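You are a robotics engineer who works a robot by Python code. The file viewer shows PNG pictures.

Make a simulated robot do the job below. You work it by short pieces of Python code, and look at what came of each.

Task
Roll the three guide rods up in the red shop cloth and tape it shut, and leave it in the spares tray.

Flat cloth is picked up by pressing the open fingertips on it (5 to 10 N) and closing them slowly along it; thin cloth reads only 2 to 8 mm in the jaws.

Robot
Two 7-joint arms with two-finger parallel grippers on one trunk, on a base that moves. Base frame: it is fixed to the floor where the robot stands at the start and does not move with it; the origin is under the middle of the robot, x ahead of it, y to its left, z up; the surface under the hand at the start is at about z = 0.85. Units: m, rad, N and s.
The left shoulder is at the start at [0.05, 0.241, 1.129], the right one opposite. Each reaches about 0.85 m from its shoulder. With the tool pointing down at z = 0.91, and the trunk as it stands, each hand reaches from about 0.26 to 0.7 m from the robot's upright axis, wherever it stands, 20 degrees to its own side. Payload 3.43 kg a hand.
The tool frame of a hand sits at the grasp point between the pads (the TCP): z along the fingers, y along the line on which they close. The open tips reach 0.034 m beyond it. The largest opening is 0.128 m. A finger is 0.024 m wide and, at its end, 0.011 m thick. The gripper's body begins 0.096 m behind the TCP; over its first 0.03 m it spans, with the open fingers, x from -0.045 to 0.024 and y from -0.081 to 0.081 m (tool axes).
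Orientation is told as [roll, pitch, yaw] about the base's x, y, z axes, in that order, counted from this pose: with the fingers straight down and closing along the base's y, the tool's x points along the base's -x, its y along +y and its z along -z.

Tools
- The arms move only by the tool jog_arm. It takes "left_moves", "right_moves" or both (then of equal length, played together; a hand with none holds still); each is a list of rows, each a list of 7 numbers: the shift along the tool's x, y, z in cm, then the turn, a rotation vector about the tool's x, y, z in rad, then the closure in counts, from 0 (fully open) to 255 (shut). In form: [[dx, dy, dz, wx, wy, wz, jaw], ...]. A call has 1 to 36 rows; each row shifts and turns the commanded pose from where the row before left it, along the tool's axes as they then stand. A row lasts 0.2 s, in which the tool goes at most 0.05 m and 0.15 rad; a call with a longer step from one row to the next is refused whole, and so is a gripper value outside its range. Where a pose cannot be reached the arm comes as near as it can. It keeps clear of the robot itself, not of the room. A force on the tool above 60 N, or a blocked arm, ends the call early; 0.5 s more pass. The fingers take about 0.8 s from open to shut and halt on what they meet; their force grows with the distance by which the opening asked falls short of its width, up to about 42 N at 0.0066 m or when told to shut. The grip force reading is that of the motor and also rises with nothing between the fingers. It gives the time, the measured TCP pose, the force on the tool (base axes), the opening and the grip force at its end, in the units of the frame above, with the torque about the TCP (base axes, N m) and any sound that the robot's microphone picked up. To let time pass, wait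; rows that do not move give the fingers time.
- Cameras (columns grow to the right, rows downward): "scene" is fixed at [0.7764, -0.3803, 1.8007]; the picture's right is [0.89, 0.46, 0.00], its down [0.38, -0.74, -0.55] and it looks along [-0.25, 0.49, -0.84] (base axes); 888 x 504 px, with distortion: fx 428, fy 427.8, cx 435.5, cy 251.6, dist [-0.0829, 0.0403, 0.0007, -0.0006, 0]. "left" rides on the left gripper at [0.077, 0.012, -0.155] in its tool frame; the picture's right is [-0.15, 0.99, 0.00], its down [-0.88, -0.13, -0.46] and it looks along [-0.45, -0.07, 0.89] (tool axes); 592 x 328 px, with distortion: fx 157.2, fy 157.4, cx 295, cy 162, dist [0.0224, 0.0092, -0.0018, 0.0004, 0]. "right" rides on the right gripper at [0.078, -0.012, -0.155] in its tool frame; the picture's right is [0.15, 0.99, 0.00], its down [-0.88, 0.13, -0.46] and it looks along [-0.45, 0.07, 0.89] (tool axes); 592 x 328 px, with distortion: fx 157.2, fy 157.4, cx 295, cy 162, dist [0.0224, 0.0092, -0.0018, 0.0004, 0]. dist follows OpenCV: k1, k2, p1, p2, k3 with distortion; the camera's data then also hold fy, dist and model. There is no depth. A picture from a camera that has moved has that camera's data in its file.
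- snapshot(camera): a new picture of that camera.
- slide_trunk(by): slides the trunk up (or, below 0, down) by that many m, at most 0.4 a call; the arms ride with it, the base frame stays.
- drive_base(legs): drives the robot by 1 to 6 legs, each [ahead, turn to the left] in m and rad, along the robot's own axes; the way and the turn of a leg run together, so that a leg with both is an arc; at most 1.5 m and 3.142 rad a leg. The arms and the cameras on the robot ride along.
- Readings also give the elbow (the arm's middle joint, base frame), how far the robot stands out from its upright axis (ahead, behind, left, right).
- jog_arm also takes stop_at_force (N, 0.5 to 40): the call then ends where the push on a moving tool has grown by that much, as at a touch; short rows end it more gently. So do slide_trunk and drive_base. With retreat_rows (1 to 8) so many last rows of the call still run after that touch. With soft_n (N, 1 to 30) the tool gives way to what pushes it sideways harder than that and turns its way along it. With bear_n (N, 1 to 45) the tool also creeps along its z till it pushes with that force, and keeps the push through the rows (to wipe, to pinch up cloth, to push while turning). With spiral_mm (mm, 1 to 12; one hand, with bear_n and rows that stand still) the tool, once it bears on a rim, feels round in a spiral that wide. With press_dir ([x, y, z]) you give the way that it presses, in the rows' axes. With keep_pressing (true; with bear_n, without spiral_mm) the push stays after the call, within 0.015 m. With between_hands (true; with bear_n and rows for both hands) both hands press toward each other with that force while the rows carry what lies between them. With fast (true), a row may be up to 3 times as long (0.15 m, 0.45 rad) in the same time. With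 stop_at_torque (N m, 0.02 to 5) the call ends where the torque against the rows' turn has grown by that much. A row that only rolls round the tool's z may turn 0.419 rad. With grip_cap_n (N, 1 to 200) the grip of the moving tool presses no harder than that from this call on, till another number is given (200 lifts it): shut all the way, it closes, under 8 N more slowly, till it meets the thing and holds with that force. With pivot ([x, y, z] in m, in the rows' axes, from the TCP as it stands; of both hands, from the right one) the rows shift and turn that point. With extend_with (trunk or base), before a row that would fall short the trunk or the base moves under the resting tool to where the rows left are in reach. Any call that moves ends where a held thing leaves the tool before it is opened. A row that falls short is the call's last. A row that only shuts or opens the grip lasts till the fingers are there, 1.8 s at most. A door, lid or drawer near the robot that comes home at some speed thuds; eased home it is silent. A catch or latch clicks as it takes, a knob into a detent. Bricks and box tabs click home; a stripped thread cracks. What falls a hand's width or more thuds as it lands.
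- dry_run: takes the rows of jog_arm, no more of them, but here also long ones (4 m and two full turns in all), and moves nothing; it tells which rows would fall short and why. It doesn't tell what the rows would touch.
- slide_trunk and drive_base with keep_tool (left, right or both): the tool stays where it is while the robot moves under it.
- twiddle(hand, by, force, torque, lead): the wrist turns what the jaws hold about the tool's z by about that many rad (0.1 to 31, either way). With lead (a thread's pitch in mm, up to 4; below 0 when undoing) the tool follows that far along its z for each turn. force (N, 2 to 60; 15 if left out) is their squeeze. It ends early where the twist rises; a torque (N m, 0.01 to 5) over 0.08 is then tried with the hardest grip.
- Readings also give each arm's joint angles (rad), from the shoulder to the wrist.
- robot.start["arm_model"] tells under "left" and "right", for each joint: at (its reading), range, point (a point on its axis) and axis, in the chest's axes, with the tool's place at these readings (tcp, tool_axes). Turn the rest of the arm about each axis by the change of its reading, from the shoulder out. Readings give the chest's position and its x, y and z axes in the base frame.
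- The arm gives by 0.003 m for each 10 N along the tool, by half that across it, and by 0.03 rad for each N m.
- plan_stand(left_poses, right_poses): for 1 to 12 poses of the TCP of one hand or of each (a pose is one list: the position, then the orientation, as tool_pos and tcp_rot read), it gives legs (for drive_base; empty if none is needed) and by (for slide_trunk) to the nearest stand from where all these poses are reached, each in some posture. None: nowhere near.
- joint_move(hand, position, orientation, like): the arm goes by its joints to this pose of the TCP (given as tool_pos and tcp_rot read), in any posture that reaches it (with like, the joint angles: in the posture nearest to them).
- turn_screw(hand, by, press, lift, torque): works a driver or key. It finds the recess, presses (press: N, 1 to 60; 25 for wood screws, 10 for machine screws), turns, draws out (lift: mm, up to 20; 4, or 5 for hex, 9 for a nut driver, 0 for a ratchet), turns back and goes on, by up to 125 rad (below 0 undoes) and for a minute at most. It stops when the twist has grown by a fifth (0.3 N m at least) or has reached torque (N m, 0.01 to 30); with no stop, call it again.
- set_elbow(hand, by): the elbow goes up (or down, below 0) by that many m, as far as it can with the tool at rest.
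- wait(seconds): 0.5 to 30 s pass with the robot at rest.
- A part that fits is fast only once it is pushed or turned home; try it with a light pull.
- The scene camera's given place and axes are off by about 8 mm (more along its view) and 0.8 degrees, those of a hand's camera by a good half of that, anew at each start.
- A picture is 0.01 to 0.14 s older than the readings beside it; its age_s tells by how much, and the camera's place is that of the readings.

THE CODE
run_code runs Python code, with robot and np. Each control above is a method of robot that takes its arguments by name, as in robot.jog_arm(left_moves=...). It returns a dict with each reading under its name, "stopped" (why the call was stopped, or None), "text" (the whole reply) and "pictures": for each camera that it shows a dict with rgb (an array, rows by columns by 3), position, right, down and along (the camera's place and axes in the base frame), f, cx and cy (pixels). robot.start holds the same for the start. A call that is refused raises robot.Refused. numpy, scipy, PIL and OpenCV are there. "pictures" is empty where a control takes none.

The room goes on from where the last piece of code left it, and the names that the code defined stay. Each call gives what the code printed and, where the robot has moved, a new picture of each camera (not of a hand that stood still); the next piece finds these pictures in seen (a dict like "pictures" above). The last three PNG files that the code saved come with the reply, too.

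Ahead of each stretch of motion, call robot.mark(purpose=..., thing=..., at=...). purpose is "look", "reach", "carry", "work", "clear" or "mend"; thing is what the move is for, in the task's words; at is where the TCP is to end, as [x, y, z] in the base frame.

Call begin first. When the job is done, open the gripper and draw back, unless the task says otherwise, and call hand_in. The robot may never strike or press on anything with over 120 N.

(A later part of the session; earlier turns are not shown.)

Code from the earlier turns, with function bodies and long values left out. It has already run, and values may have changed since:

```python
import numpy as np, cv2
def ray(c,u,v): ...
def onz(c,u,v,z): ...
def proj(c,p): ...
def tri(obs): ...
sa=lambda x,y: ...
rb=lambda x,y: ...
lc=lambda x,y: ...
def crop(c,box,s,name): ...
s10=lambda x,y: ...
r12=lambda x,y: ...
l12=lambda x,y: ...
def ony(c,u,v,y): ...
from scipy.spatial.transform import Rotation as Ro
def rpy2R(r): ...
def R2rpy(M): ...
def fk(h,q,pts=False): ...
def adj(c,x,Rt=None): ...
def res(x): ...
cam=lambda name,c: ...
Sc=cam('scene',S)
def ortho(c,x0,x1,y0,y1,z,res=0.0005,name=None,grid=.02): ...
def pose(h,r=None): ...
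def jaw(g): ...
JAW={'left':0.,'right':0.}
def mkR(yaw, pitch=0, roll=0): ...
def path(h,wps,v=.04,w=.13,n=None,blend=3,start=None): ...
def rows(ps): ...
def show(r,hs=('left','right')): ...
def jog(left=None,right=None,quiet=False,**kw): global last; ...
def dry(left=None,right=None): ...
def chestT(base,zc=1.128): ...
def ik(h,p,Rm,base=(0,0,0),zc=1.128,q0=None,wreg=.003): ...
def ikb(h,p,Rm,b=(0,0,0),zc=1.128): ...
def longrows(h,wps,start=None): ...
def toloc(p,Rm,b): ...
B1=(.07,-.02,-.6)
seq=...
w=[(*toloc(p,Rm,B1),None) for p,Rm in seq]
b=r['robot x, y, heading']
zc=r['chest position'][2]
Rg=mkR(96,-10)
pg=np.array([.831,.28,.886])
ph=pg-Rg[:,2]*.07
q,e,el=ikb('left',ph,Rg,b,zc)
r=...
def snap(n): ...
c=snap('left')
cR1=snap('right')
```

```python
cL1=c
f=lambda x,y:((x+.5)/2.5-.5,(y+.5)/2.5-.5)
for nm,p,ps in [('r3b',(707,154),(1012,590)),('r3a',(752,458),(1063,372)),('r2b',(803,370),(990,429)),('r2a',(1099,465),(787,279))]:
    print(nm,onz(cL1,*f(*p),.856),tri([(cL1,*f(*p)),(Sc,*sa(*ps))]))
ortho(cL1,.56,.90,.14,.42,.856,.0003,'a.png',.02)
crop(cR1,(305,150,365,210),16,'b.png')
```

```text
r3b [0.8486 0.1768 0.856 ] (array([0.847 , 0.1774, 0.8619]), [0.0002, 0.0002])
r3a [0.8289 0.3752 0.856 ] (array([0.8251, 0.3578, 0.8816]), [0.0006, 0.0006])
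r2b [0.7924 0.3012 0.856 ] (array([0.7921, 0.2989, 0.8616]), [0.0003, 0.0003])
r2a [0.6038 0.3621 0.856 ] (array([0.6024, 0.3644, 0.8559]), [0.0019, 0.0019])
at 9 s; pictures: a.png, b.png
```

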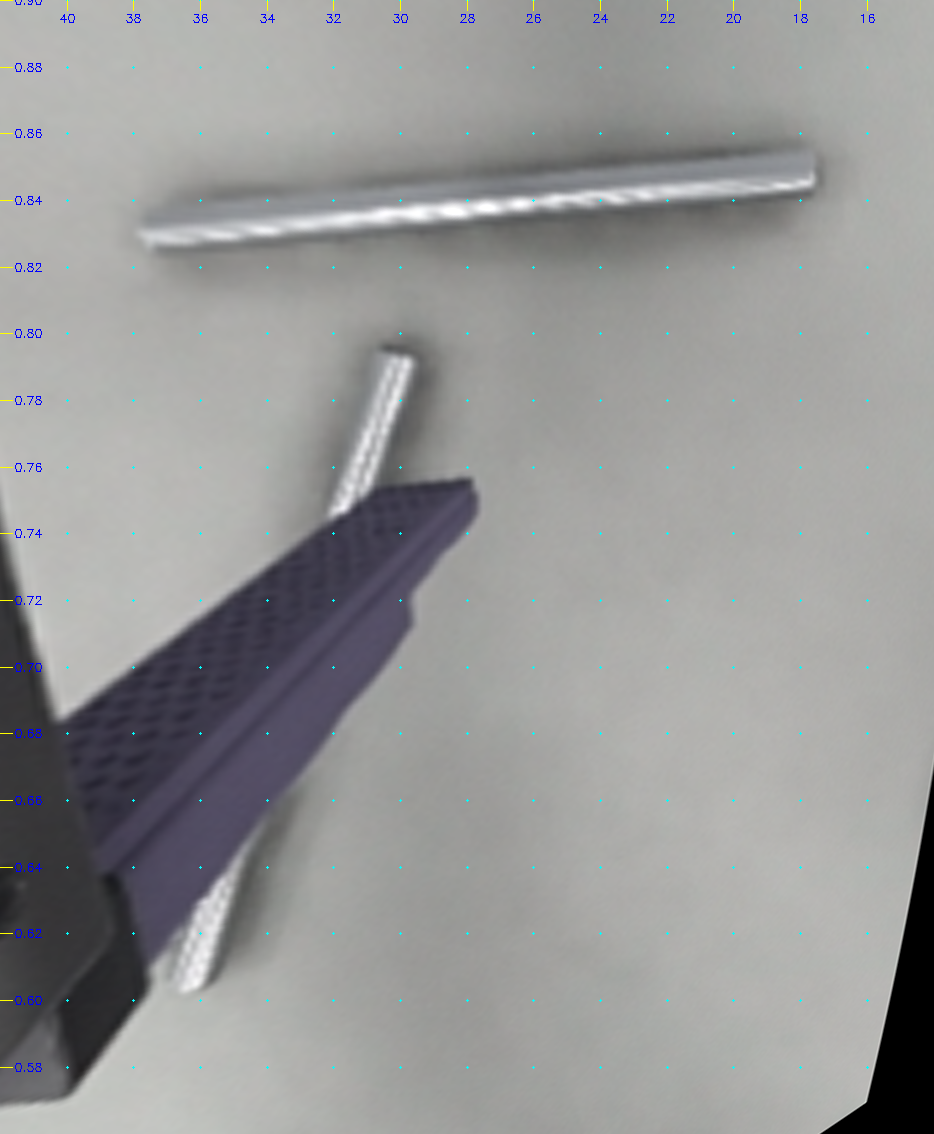

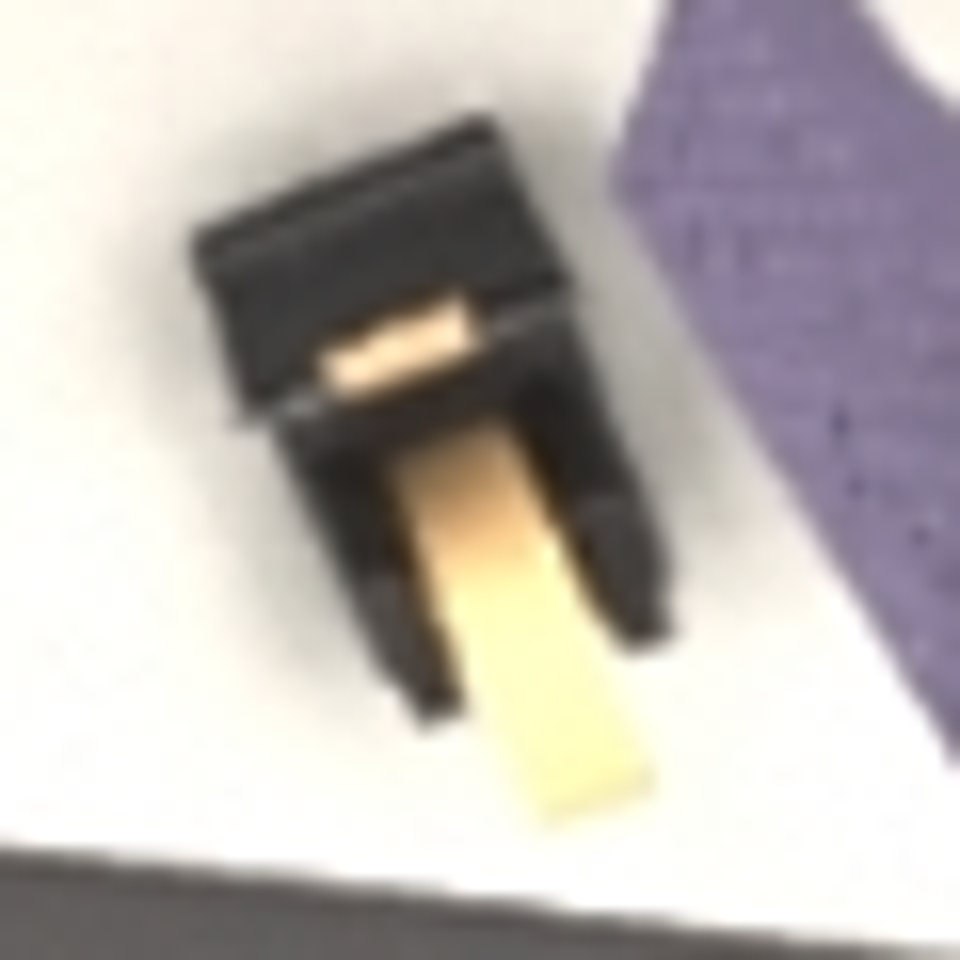

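```python
def lean(yaw,tilt):
    # tool at this yaw, leaned about its own x axis (the rod's axis)
    return mkR(yaw)@Ro.from_euler('x',tilt,degrees=True).as_matrix()
Rg=lean(95.3,-5)
if Rg[0,2]<0: Rg=lean(95.3,5)
print(Rg[:,2])
rodc=np.array([.840,.276,.856]);pg=rodc-Rg[:,2]*.031
print(pg)
rw=rows(path('left',[(pg-Rg[:,2]*.03,Rg,jaw(.032)),(pg-Rg[:,2]*.012,Rg,jaw(.030))],v=.012))
dry(left=rw+[[0,0,1.7,0,0,0,rw[-1][6]]])
```

```text
[ 0.0868  0.0081 -0.9962]
[0.8373 0.2758 0.8869]
every row is in reach
at 9 s; pictures: scene
```

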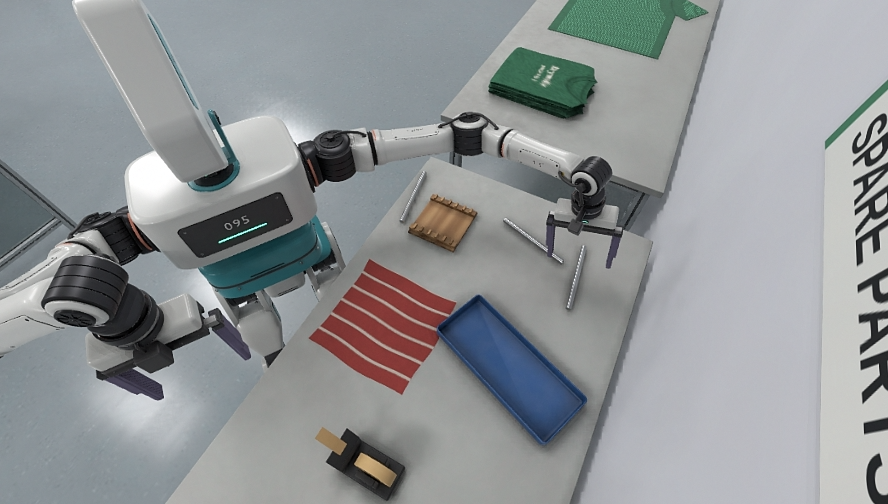

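```python
r=jog(left=rw)
r=jog(left=[[0,0,.3,0,0,0,JAW['left']]]*6,stop_at_force=2.5)
c=snap('left');crop(c,(200,80,400,220),6,'a.png')
```

```text
t 10.5 stopped: None
  left [0.835, 0.2751, 0.8998] [-5.2  0.1 95.2] F [0.3, 0.5, 0.4] M [0.04, -0.02, 0.03] gap 0.0303 gf 0.1 q [1.464, 1.201, -1.347, 0.773, -1.709, 1.543, -1.307]
   left joints allow a turn about the tool's z of: [1.571, -4.189]
t 12.3 stopped: stopped in row 6 (left hand): the force on the tool changed by as much as was asked; the commanded pose now lies on the row's line, as far along as the tool got
  left [0.8362, 0.275, 0.8858] [-5.2  0.1 95.3] F [-0.7, -0.3, 0.0] M [-0.03, -0.03, 0.02] gap 0.0303 gf 0.2 q [1.433, 1.192, -1.349, 0.754, -1.696, 1.511, -1.314]
   left joints allow a turn about the tool's z of: [1.571, -4.189] | stopped in row 6 (left hand): the force on the tool changed by as much as was asked; the commanded pose now lies on the row's line, as far along as the tool got
at 12 s; pictures: scene, left, a.png
```

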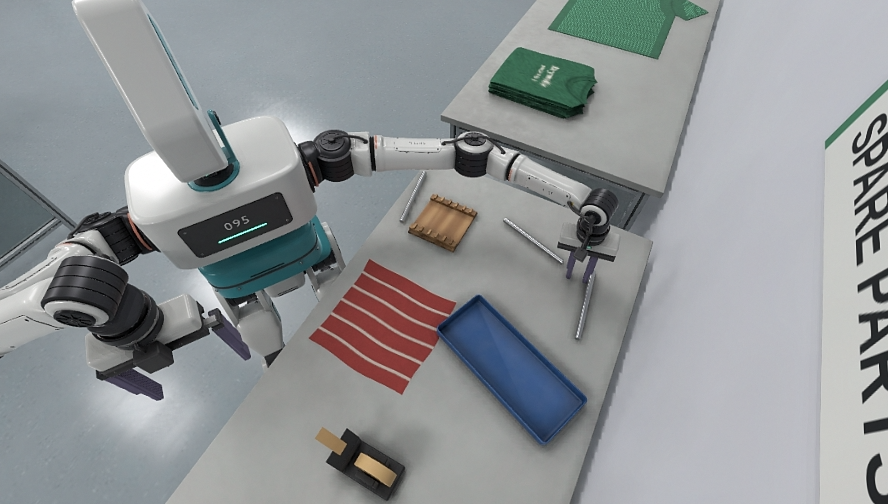

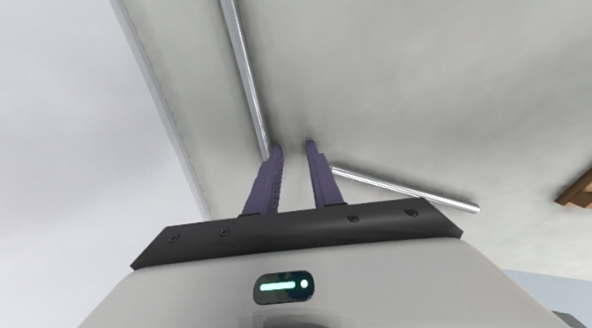

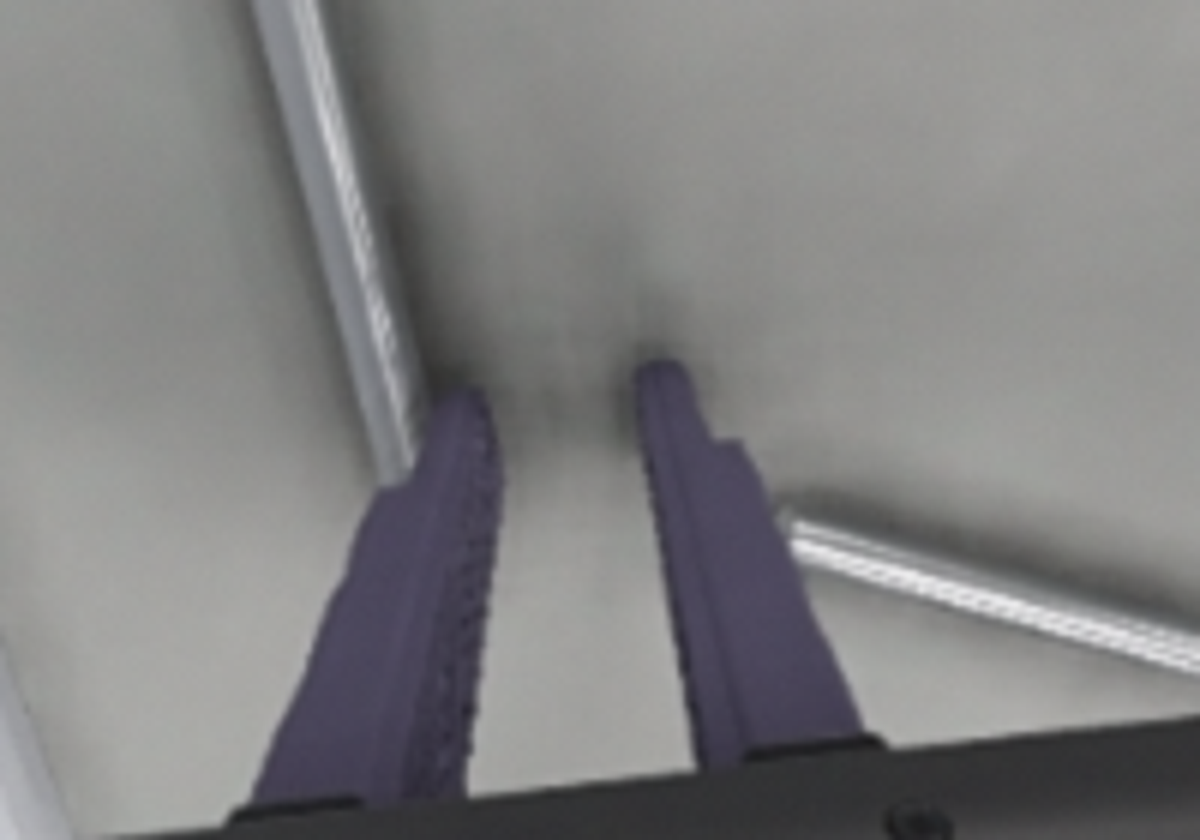

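```python
s=snap('scene');c=snap('left')
ortho(s,.56,1.02,-.05,.45,.856,.0005,'a.png',.02)
ortho(c,.74,.96,.08,.36,.856,.0003,'b.png',.02)
```

```text
at 12 s; pictures: a.png, b.png
```

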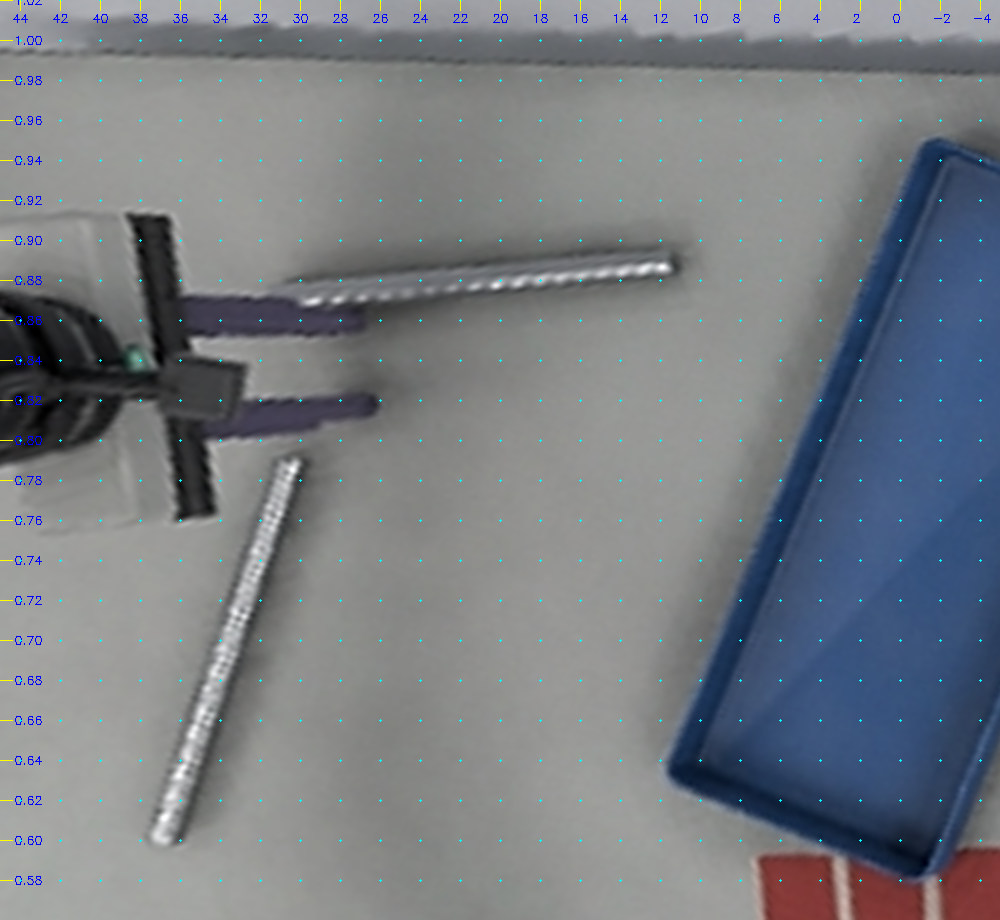

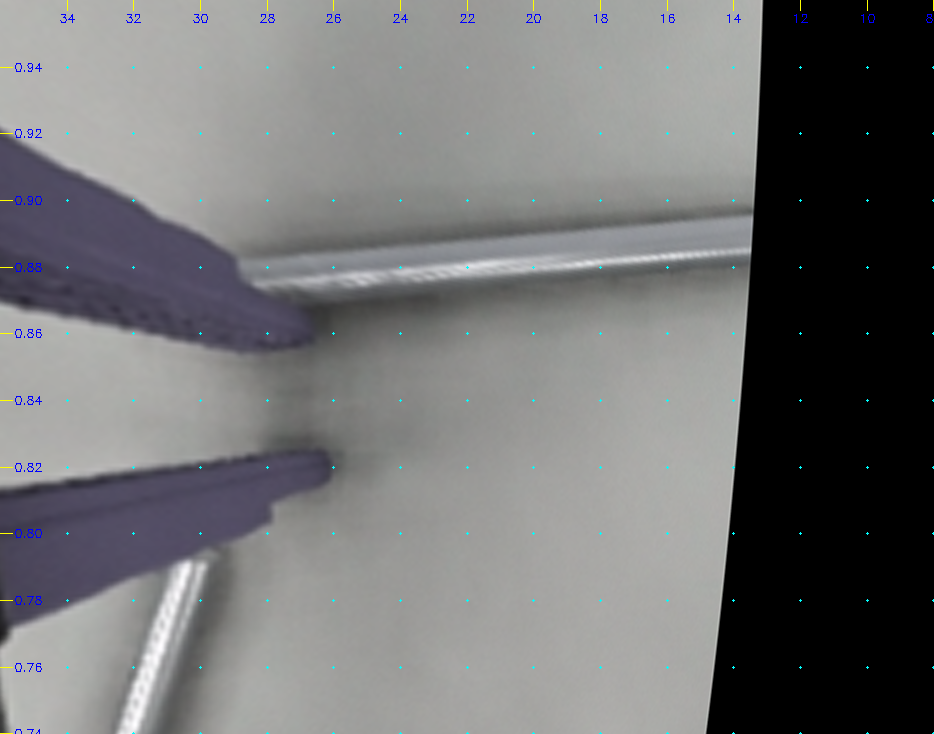

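```python
rodc=np.array([.8825,.208,.856])
for tl in (7,8,9,10,11,12):
    Rg=lean(95.3,-tl)
    if Rg[0,2]<0: Rg=lean(95.3,tl)
    pg=rodc-Rg[:,2]*.031
    p0=pose('left')[0]
    print(tl,pg);dry(left=longrows('left',[(p0+[0,0,.022],None,None),(pg-Rg[:,2]*.022,Rg,None),(pg,Rg,None)]))
```

```text
7 [0.8787 0.2077 0.8868]
every row is in reach
8 [0.8782 0.2076 0.8867]
every row is in reach
9 [0.8777 0.2076 0.8866]
every row is in reach
10 [0.8771 0.2075 0.8865]
every row is in reach
11 [0.8766 0.2075 0.8864]
every row is in reach
12 [0.8761 0.2074 0.8863]
every row is in reach
at 12 s; pictures: scene
```

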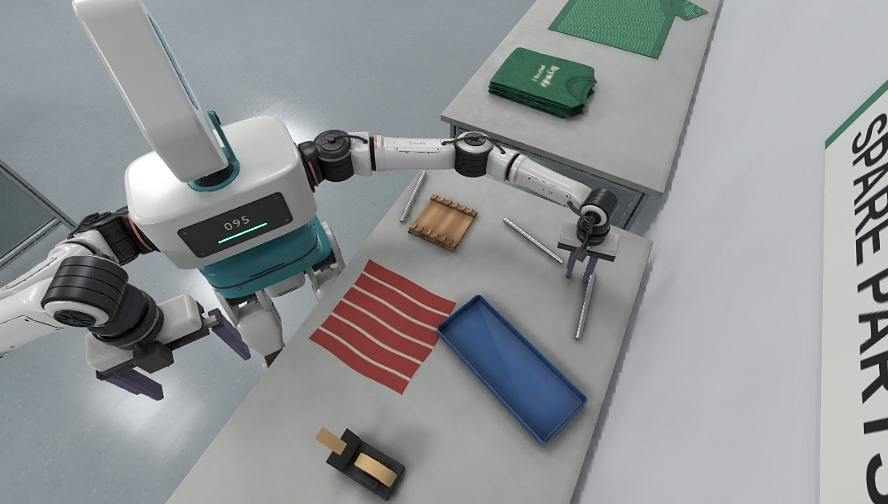

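```python
Rg=lean(95.3,-9)
if Rg[0,2]<0: Rg=lean(95.3,9)
pg=rodc-Rg[:,2]*.031;p0=pose('left')[0]
robot.mark(purpose="mend",thing="farthest guide rod, which has shifted",at=[float(x) for x in pg])
rw=rows(path('left',[(p0+[-.001,0,.026],None,None,.013),(pg-Rg[:,2]*.02,Rg,jaw(.027),.025)],blend=2))
r=jog(left=rw)
c=snap('left');ortho(c,.78,.96,.08,.36,.856,.0003,'b.png',.02)
```

```text
t 14.1 stopped: None
  left [0.8737, 0.2082, 0.9062] [-9.  -0.3 95.3] F [-0.3, 0.8, -0.3] M [-0.04, 0.0, -0.01] gap 0.0274 gf 0.0 q [1.506, 1.004, -1.347, 0.627, -1.782, 1.494, -1.258]
   left joints allow a turn about the tool's z of: [1.745, -4.189]
at 14 s; pictures: scene, left, b.png
```

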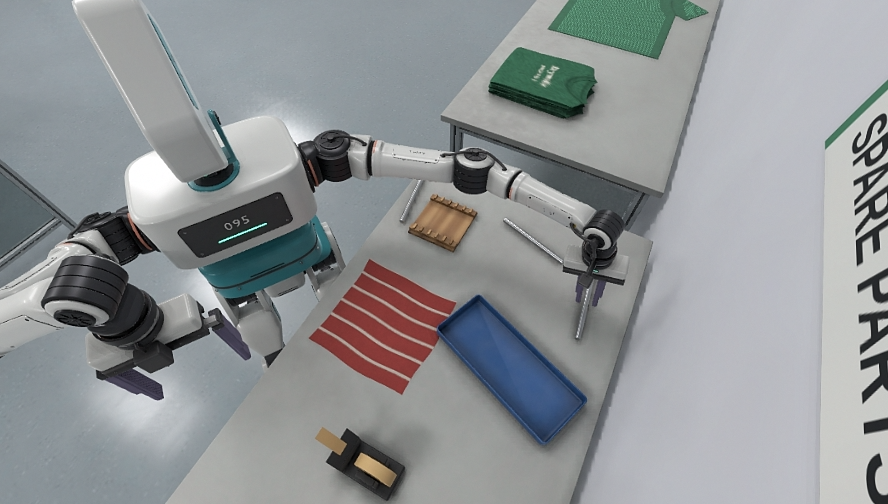

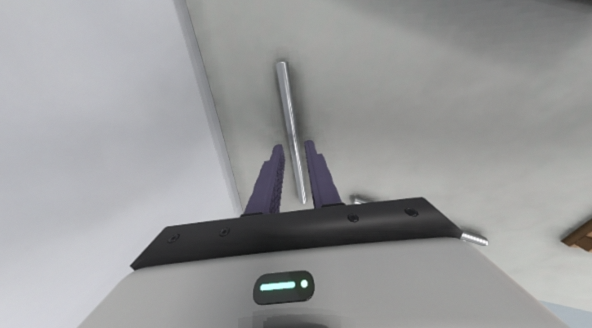

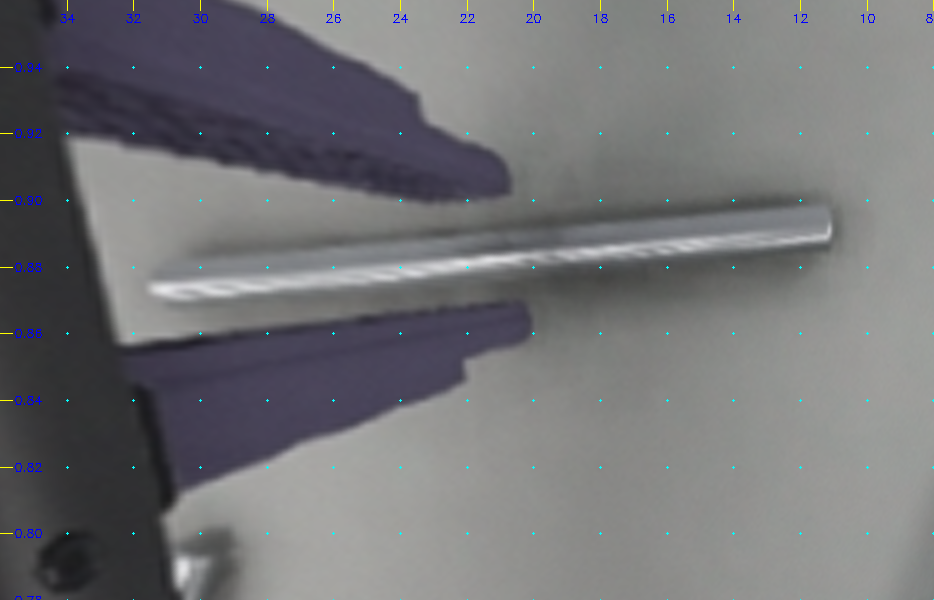

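```python
rodc=np.array([.8840,.211,.856]);pg=rodc-Rg[:,2]*.031;pg[2]=.8868
robot.mark(purpose="reach",thing="farthest guide rod",at=[float(x) for x in pg])
rw=rows(path('left',[(pg,Rg,jaw(.025),.008)],blend=2))
rw+=[[0,0,.08,0,0,0,jaw(.013)],[0,0,0,0,0,0,255]]
r=jog(left=rw)
c=snap('left');crop(c,(200,40,400,220),5,'a.png')
```

```text
t 16.3 stopped: None
  left [0.8819, 0.2086, 0.8874] [-9.   0.2 95.2] F [-0.8, -0.1, 1.0] M [-0.01, -0.02, -0.02] gap 0.0128 gf 42.0 q [1.475, 0.96, -1.34, 0.529, -1.766, 1.447, -1.309]
   left joints allow a turn about the tool's z of: [1.571, -4.363]
at 16 s; pictures: scene, left, a.png
```

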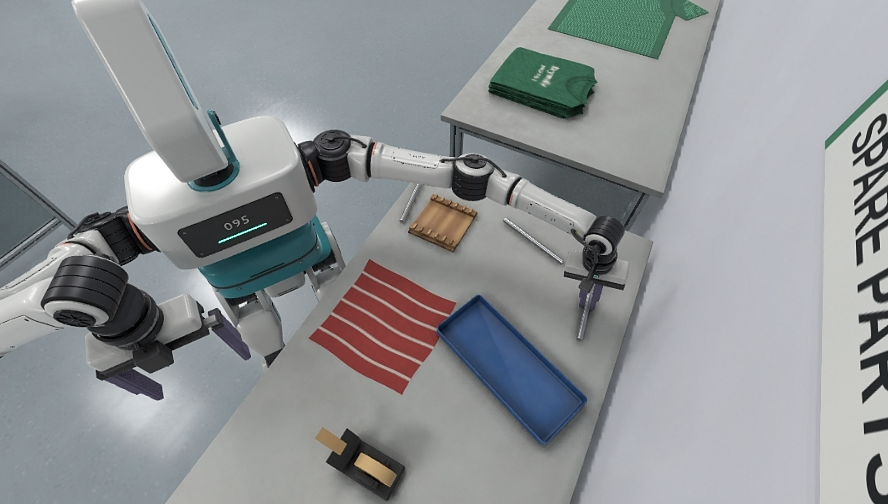

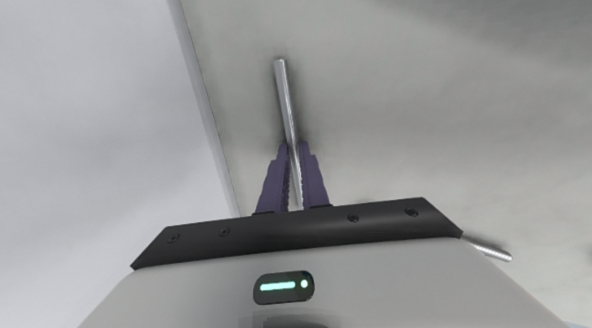

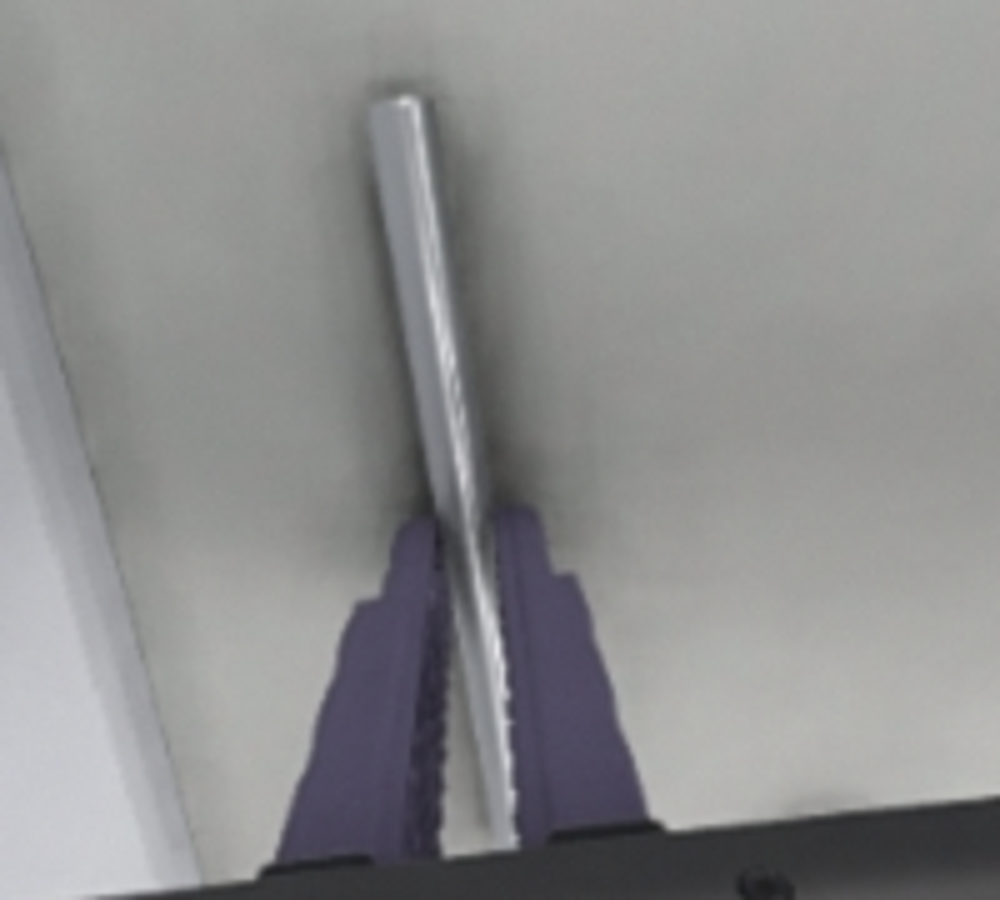

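```python
p0=pose('left')[0];Rp=mkR(88);pl=np.array([.446,-.056,.900])
robot.mark(purpose="carry",thing="guide rod onto the red shop cloth",at=[.446,-.056,.89])
rw=rows(path('left',[(p0+[-.012,0,.045],None,None,.018),((.62,.06,.95),mkR(90),None,.04),(pl+[0.01,0.005,.025],Rp,None,.04),(pl,Rp,None,.015)]))
print(len(rw));dry(left=rw)
r=jog(left=rw)
c=snap('left');ortho(c,.30,.62,-.22,.12,.853,.0003,'b.png',.02)
```

```text
19
every row is in reach
t 20.4 stopped: None
  left [0.444, -0.0559, 0.9008] [ 0.3  0.2 88. ] F [0.1, -0.2, -1.2] M [-0.01, 0.0, 0.04] gap 0.0128 gf 42.0 q [1.433, 0.925, -1.393, 2.311, -1.583, 1.67, 0.38]
   left joints allow a turn about the tool's z of: [3.316, -2.618]
at 20 s; pictures: scene, left, b.png
```

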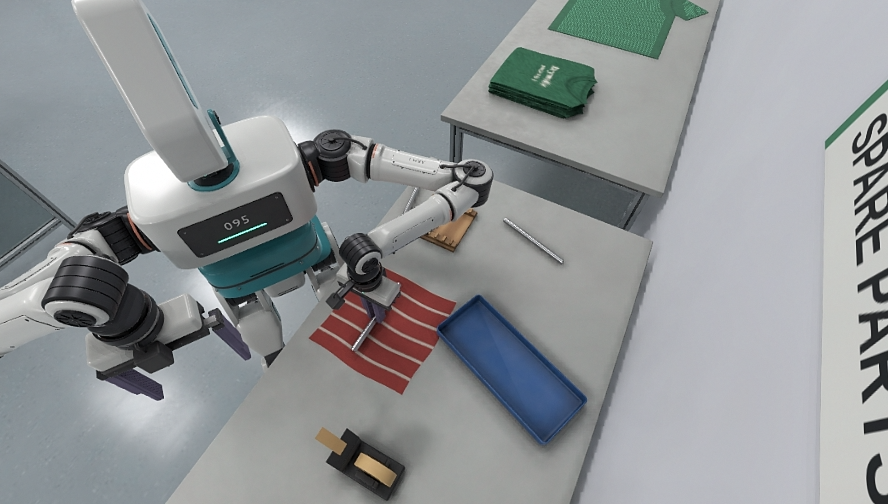

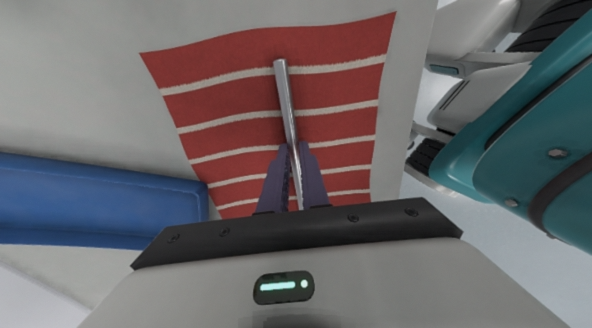

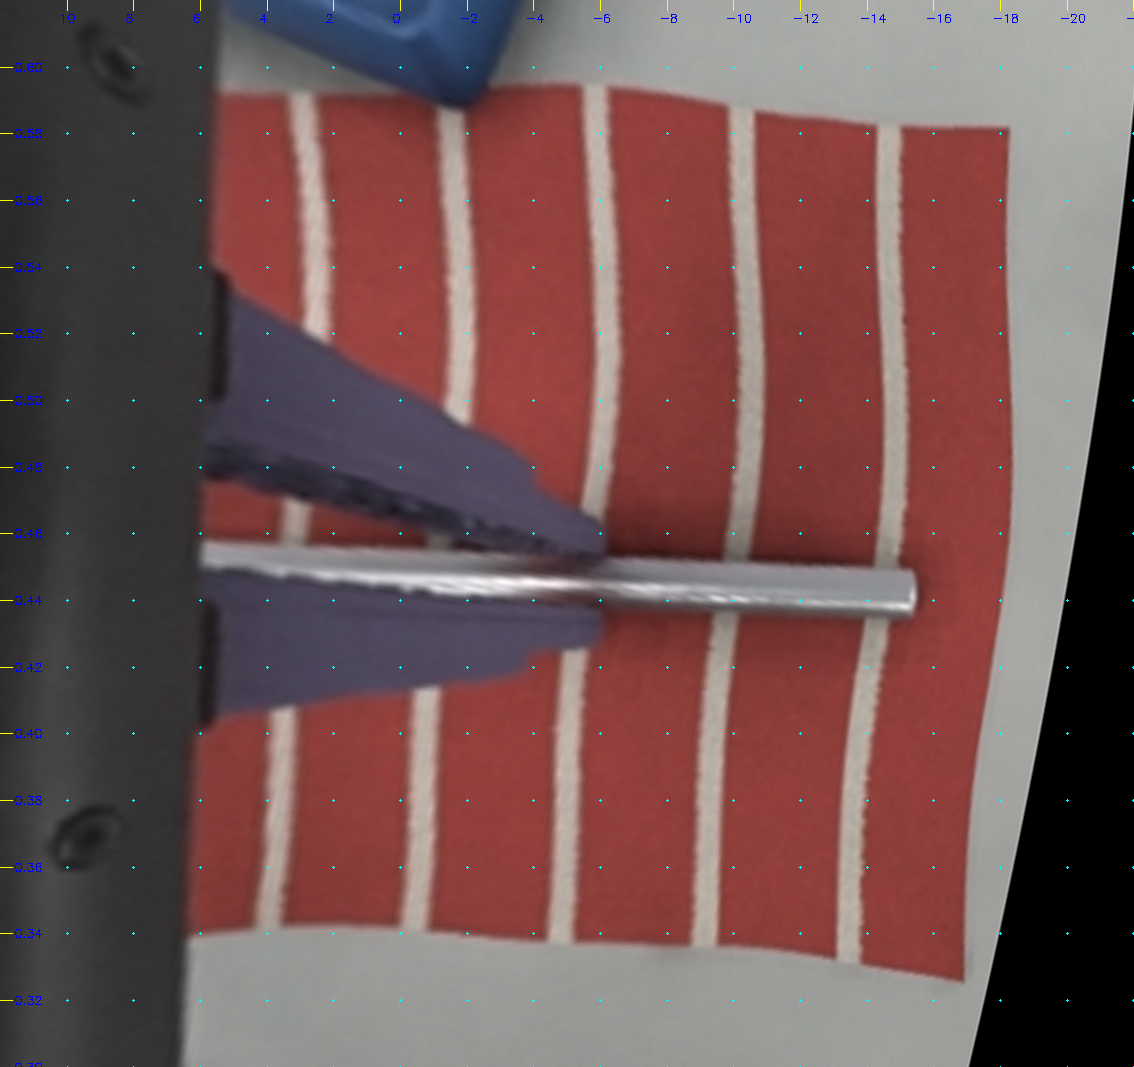

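```python
r=jog(left=[[0,0,.25,0,0,0,255]]*6,stop_at_force=2.5)
```

```text
t 22.3 stopped: stopped in row 6 (left hand): the force on the tool changed by as much as was asked; the commanded pose now lies on the row's line, as far along as the tool got
  left [0.4447, -0.0559, 0.8876] [ 0.3  0.2 88. ] F [0.2, -0.5, -2.1] M [-0.02, 0.0, 0.04] gap 0.0128 gf 42.1 q [1.405, 0.927, -1.41, 2.309, -1.623, 1.653, 0.374]
   left joints allow a turn about the tool's z of: [3.316, -2.618] | stopped in row 6 (left hand): the force on the tool changed by as much as was asked; the commanded pose now lies on the row's line, as far along as the tool got
at 22 s; pictures: scene, left
```

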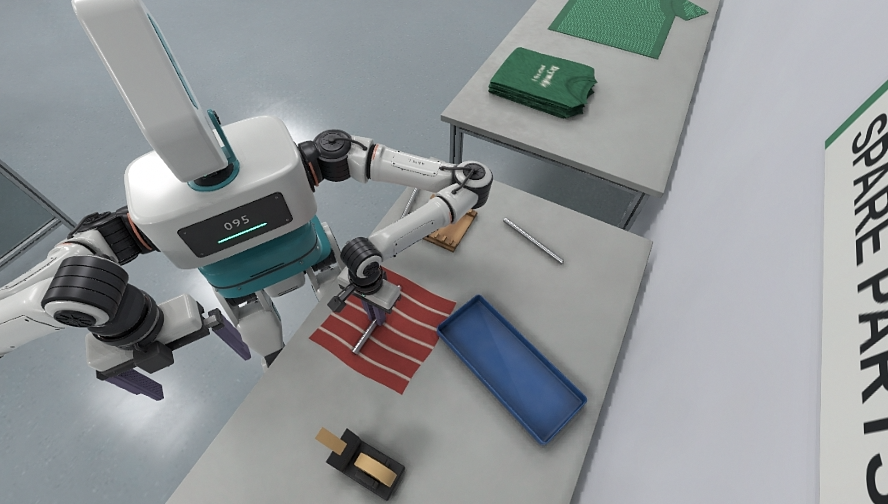

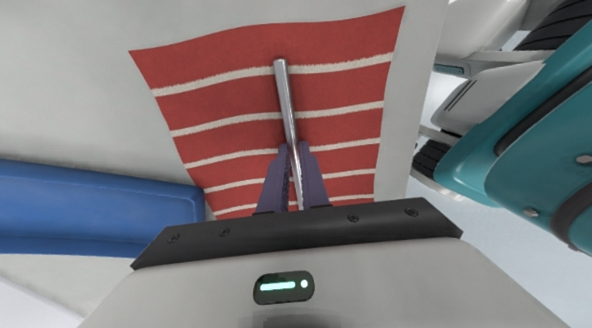

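```python
p0=pose('left')[0]
robot.mark(purpose="clear",thing="guide rod on the cloth",at=[.445,-.056,.92])
r=jog(left=[[0,0,0.03,0,0,0,jaw(.019)],[0,0,0,0,0,0,jaw(.019)]],quiet=True)
Rg=mkR(161.9);pg=np.array([.699,.332,.8848])
robot.mark(purpose="reach",thing="second guide rod",at=[float(x) for x in pg])
rw=rows(path('left',[(p0+[0,0,.04],None,None,.016),((.55,.12,.965),mkR(122),jaw(.032),.04),(pg+[0,0,.05],Rg,None,.04),(pg+[0,0,.024],Rg,None,.015)]))
print(len(rw));dry(left=rw)
r=jog(left=rw)
c=snap('left');ortho(c,.58,.82,.26,.40,.8565,.0003,'b.png',.02)
s=snap('scene');ortho(s,.30,.62,-.22,.12,.8575,.0004,'a.png',.02)
```

```text
18
every row is in reach
t 27.2 stopped: None
  left [0.699, 0.3324, 0.911] [ -0.1   0.1 162. ] F [1.3, 0.1, 0.1] M [0.02, -0.01, -0.03] gap 0.0314 gf 0.1 q [1.333, 1.7, -1.311, 1.428, -1.548, 1.599, 0.026]
   left joints allow a turn about the tool's z of: [2.967, -2.967]
at 27 s; pictures: scene, left, b.png, a.png
```

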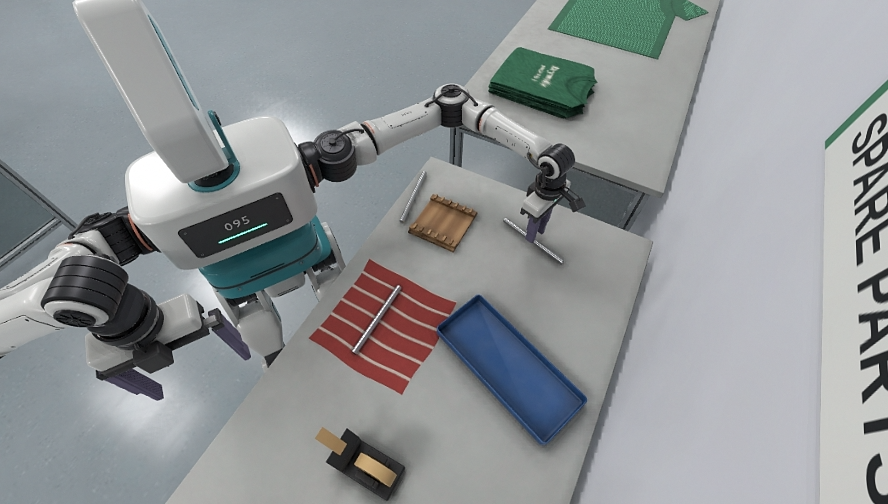

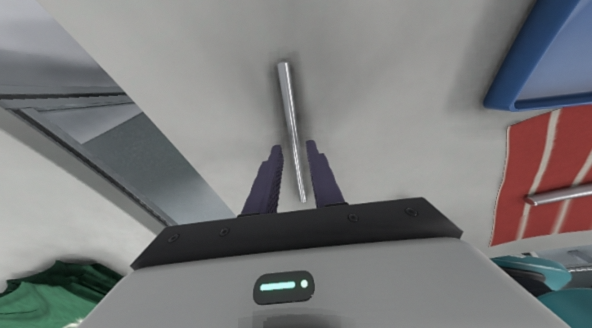

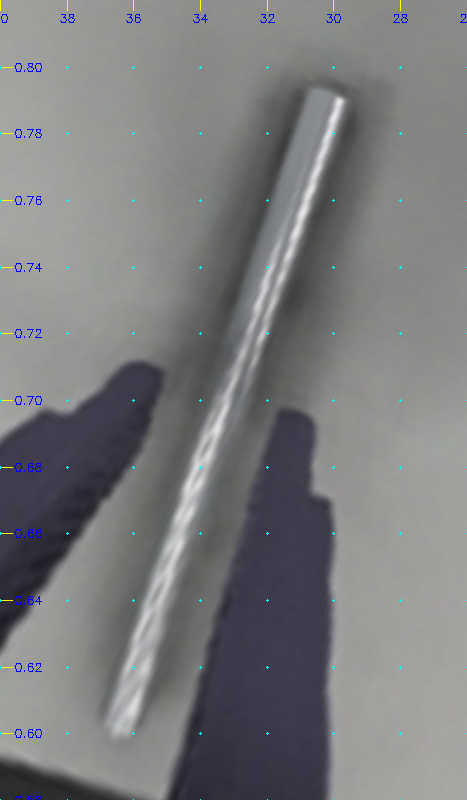

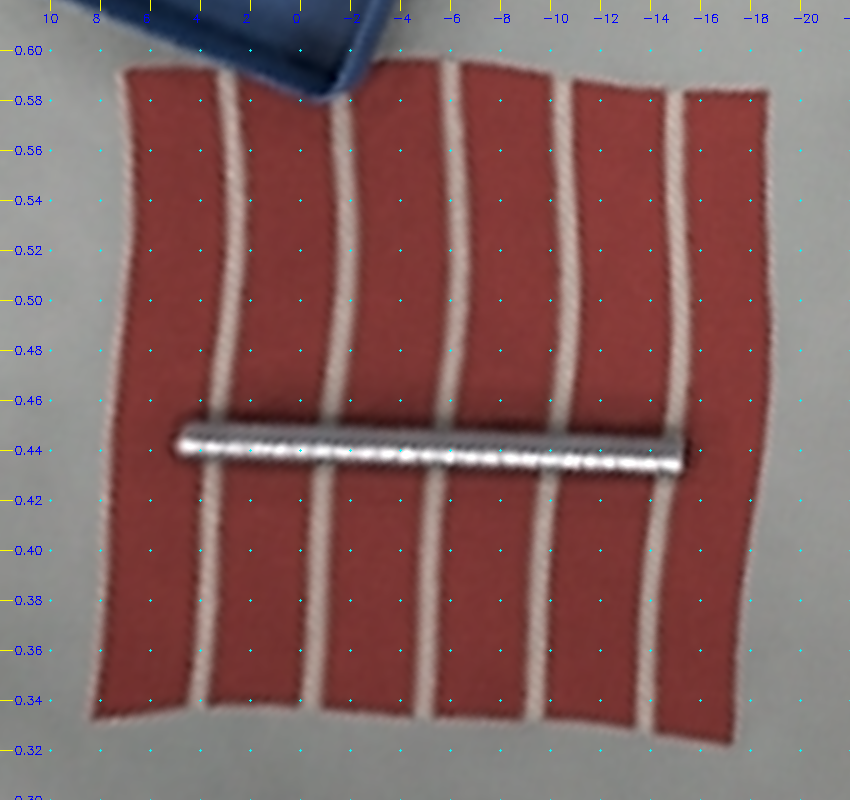

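```python
pg=np.array([.6975,.333,.8853])
rw=rows(path('left',[(pg,Rg,jaw(.026),.009)],blend=2))+[[0,0,0,0,0,0,jaw(.014)],[0,0,0,0,0,0,255]]
r=jog(left=rw)
if .010<r['left_finger_gap']<.017:
    p0=pose('left')[0];pl=np.array([.4175,-.055,.905])
    robot.mark(purpose="carry",thing="second guide rod onto the red shop cloth",at=[.4175,-.055,.887])
    rw=rows(path('left',[(p0+[0,-.005,.05],None,None,.018),((.56,.14,.965),mkR(125),None,.04),(pl+[0.005,0.005,.025],Rp,None,.04),(pl,Rp,None,.015)]))
    print(len(rw));dry(left=rw)
    r=jog(left=rw)
    c=snap('left');ortho(c,.30,.50,-.22,.08,.8575,.0003,'b.png',.02)
```

```text
t 29.3 stopped: None
  left [0.6965, 0.3337, 0.8867] [ -0.2   0.1 161.9] F [0.2, 0.3, 0.0] M [0.04, 0.04, -0.01] gap 0.0132 gf 41.8 q [1.293, 1.705, -1.358, 1.435, -1.531, 1.511, 0.024]
   left_mean force: [0.21, 0.17, -0.02] | right_mean force: [-0.47, -0.28, -0.67] | left joints allow a turn about the tool's z of: [2.967, -2.967]
19
every row is in reach
t 33.5 stopped: None
  left [0.4175, -0.0558, 0.906] [ 0.2 -0.2 87.9] F [0.0, -0.4, -2.7] M [0.0, -0.01, 0.01] gap 0.0131 gf 41.4 q [1.452, 0.874, -1.389, 2.37, -1.557, 1.691, 0.494]
   left joints allow a turn about the tool's z of: [3.491, -2.443]
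at 34 s; pictures: scene, left, b.png
```

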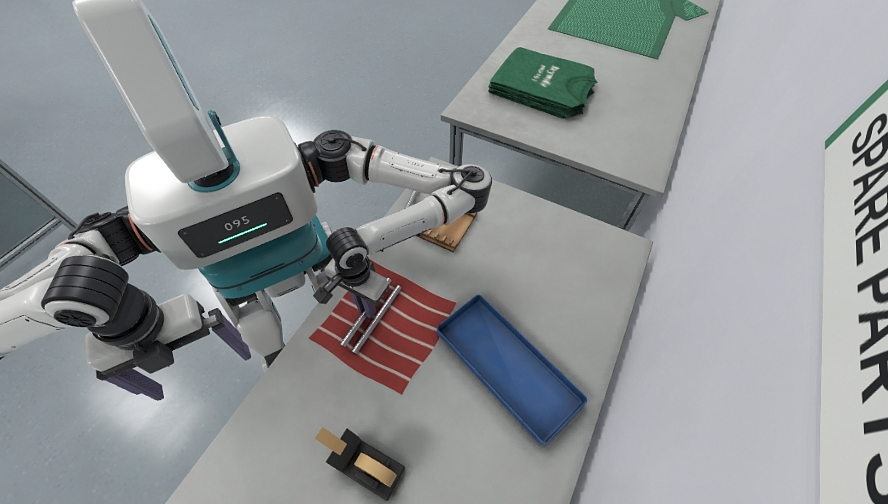

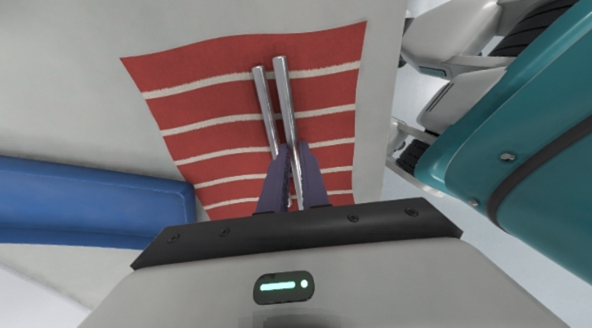

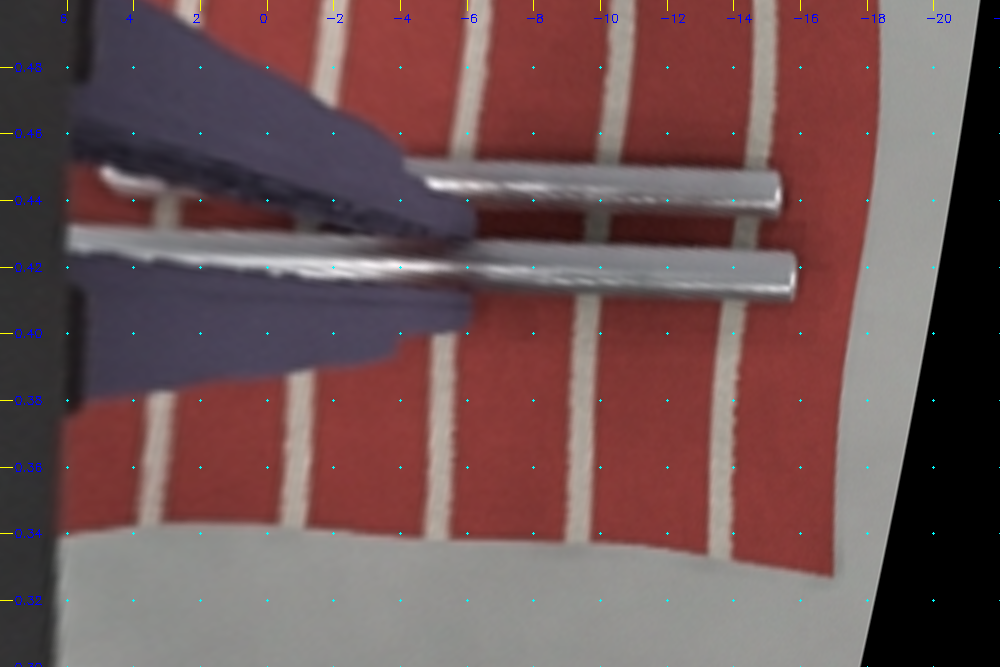

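```python
p0=pose('left')[0]
rw=rows(path('left',[((.4178,-.0545,.8905),None,None,.007),((.4178,-.0545,.8868),None,None,.002)],blend=2))
r=jog(left=rw)
robot.mark(purpose="clear",thing="second guide rod on the cloth",at=[.418,-.055,.95])
r=jog(left=[[0,0,0,0,0,0,jaw(.0175)],[0,0,0,0,0,0,jaw(.0175)]]+[[0,0,-.5,0,0,0,jaw(.0175)],[0,0,-1.5,0,0,0,jaw(.0175)],[0,0,-2.5,0,0,0,jaw(.025)],[0,0,-2,0,0,0,jaw(.032)],[0,0,-1,0,0,0,jaw(.032)]])
def arc(b,a,t):
    h=b[2];m=h+t/2;d=a*np.sinc(t/2/np.pi);return (b[0]+d*np.cos(m),b[1]+d*np.sin(m),h+t)
for a,t in ((-.10,.609),(-.14,.609),(-.18,.609),(-.14,.70)):
    B=arc((.0688,-.0218,-.609),a,t);print(np.round(B,3))
    for nm,h,p,Rm in [('rod1','left',(.331,.327,.886),mkR(99)),('place','left',(.39,-.055,.886),mkR(88)),('pL','left',(.365,.032,.886),mkR(88)),('pR','right',(.365,-.138,.886),mkR(88)),('pR2','right',(.40,-.138,.93),mkR(88)),
       ('roll','left',(.58,-.055,.9),mkR(178)),('rollR','right',(.58,-.138,.9),mkR(88)),('tape','right',(.51,-.345,1.0),mkR(-92,-45)),('tape','right',(.51,-.345,1.0),mkR(88,-45))]:
        q,e,el=ikb(h,p,Rm,B,1.128);print('  ',nm,q.round(2),e,el.round(2))
s=snap('scene');ortho(s,.30,.62,-.22,.12,.8575,.0004,'a.png',.02)
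```

```text
t 35.2 stopped: None
  left [0.4194, -0.0538, 0.8863] [ 0.   0.1 88.1] F [0.1, 0.0, -1.0] M [0.02, -0.01, 0.02] gap 0.0131 gf 42.2 q [1.405, 0.89, -1.421, 2.381, -1.628, 1.658, 0.483]
   left joints allow a turn about the tool's z of: [3.491, -2.443]
t 37.2 stopped: None
  left [0.418, -0.0535, 0.9627] [ 0.   0.2 88.1] F [-0.9, 0.5, 0.6] M [-0.02, -0.04, 0.0] gap 0.0322 gf 0.0 q [1.559, 0.866, -1.272, 2.349, -1.372, 1.778, 0.508]
   left joints allow a turn about the tool's z of: [3.491, -2.443]
[-0.025  0.008  0.   ]
   rod1 [ 1.41  1.31 -1.41  2.19 -1.6   1.6  -0.54] 0.0 [0.12 0.54 1.12]
   place [ 1.57  0.04 -1.59  1.49 -1.57  1.55 -0.15] 0.0 [0.34 0.24 1.13]
   pL [ 1.55  0.33 -1.56  1.83 -1.59  1.58 -0.1 ] 0.0 [0.32 0.33 1.12]
   pR [ 1.51  0.72 -1.52  2.04 -1.61  1.6   2.92] 0.0 [ 0.27 -0.42  1.11]
   pR2 [ 1.63  0.68 -1.52  1.89 -1.5   1.64  2.83] 0.0 [ 0.28 -0.41  1.14]
   roll [ 1.58 -0.35 -1.57  0.3  -1.57  1.52  0.61] 0.0767 [0.31 0.12 1.13]
   rollR [ 1.6   0.29 -1.6   0.93 -1.53  1.57  2.25] 0.0 [ 0.33 -0.3   1.14]
   tape [ 1.31  1.34 -1.14  2.1  -2.08  1.18 -0.73] 0.0 [ 0.11 -0.53  1.11]
   tape [ 1.31  1.34 -1.14  2.1  -2.08  1.18  2.42] 0.0 [ 0.11 -0.53  1.11]
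[-0.063  0.02   0.   ]
   rod1 [ 1.44  1.19 -1.44  2.05 -1.61  1.6  -0.55] 0.0 [0.12 0.54 1.11]
   place [ 1.58 -0.03 -1.6   1.29 -1.56  1.55 -0.29] 0.0 [0.3  0.23 1.13]
   pL [ 1.55  0.27 -1.57  1.66 -1.59  1.57 -0.22] 0.0 [0.29 0.32 1.12]
   pR [ 1.52  0.71 -1.52  1.9  -1.61  1.6   2.8 ] 0.0 [ 0.23 -0.41  1.12]
   pR2 [ 1.63  0.65 -1.53  1.75 -1.51  1.64  2.7 ] 0.0 [ 0.24 -0.39  1.14]
   roll [ 1.58 -0.35 -1.57  0.27 -1.57  1.43  0.58] 0.2001 [0.27 0.14 1.13]
   rollR [ 1.6   0.12 -1.64  0.54 -1.5   1.57  2.02] 0.0001 [ 0.3  -0.24  1.14]
   tape [ 1.27  1.25 -1.09  1.94 -2.08  1.17 -0.82] 0.0 [ 0.1  -0.51  1.1 ]
   tape [ 1.27  1.25 -1.08  1.94 -2.08  1.17  2.32] 0.0 [ 0.1  -0.51  1.1 ]
[-0.1    0.031  0.   ]
   rod1 [ 1.47  1.07 -1.46  1.91 -1.61  1.6  -0.58] 0.0 [0.11 0.54 1.11]
   place [ 1.58 -0.13 -1.61  1.04 -1.54  1.54 -0.44] 0.0 [0.25 0.21 1.13]
   pL [ 1.56  0.19 -1.58  1.47 -1.58  1.56 -0.33] 0.0 [0.26 0.31 1.13]
   pR [ 1.52  0.69 -1.53  1.75 -1.6   1.59  2.67] 0.0 [ 0.2  -0.39  1.12]
   pR2 [ 1.64  0.62 -1.55  1.58 -1.52  1.63  2.57] 0.0 [ 0.21 -0.37  1.15]
   roll [ 1.57 -0.35 -1.57  0.24 -1.59  1.33  0.56] 0.3253 [0.23 0.15 1.13]
   rollR [ 1.59 -0.05 -1.7   0.13 -1.44  1.52  1.79] 0.0749 [ 0.26 -0.17  1.13]
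   tape [ 1.25  1.15 -1.05  1.77 -2.08  1.16 -0.93] 0.0 [ 0.09 -0.49  1.09]
   tape [ 1.25  1.15 -1.04  1.77 -2.08  1.16  2.21] 0.0 [ 0.09 -0.49  1.09]
[-0.064  0.013  0.091]
   rod1 [ 1.47  1.05 -1.47  1.96 -1.61  1.6  -0.6 ] 0.0 [0.11 0.53 1.11]
   place [ 1.58 -0.14 -1.61  1.18 -1.55  1.54 -0.37] 0.0 [0.27 0.22 1.13]
   pL [ 1.56  0.16 -1.58  1.57 -1.58  1.56 -0.29] 0.0 [0.27 0.32 1.13]
   pR [ 1.5   0.83 -1.5   1.99 -1.61  1.6   2.85] 0.0 [ 0.25 -0.42  1.11]
   pR2 [ 1.62  0.78 -1.51  1.83 -1.51  1.65  2.76] 0.0 [ 0.26 -0.4   1.14]
   roll [ 1.58 -0.35 -1.57  0.39 -1.58  1.37  0.62] 0.2773 [0.26 0.16 1.13]
   rollR [ 1.6   0.33 -1.61  0.79 -1.53  1.57  2.15] 0.0 [ 0.31 -0.28  1.14]
   tape [ 1.34  1.41 -1.19  2.02 -2.06  1.13 -0.76] 0.0 [ 0.1  -0.52  1.12]
   tape [ 1.34  1.41 -1.19  2.02 -2.06  1.13  2.38] 0.0 [ 0.1  -0.52  1.12]
at 37 s; pictures: scene, left, a.png
```

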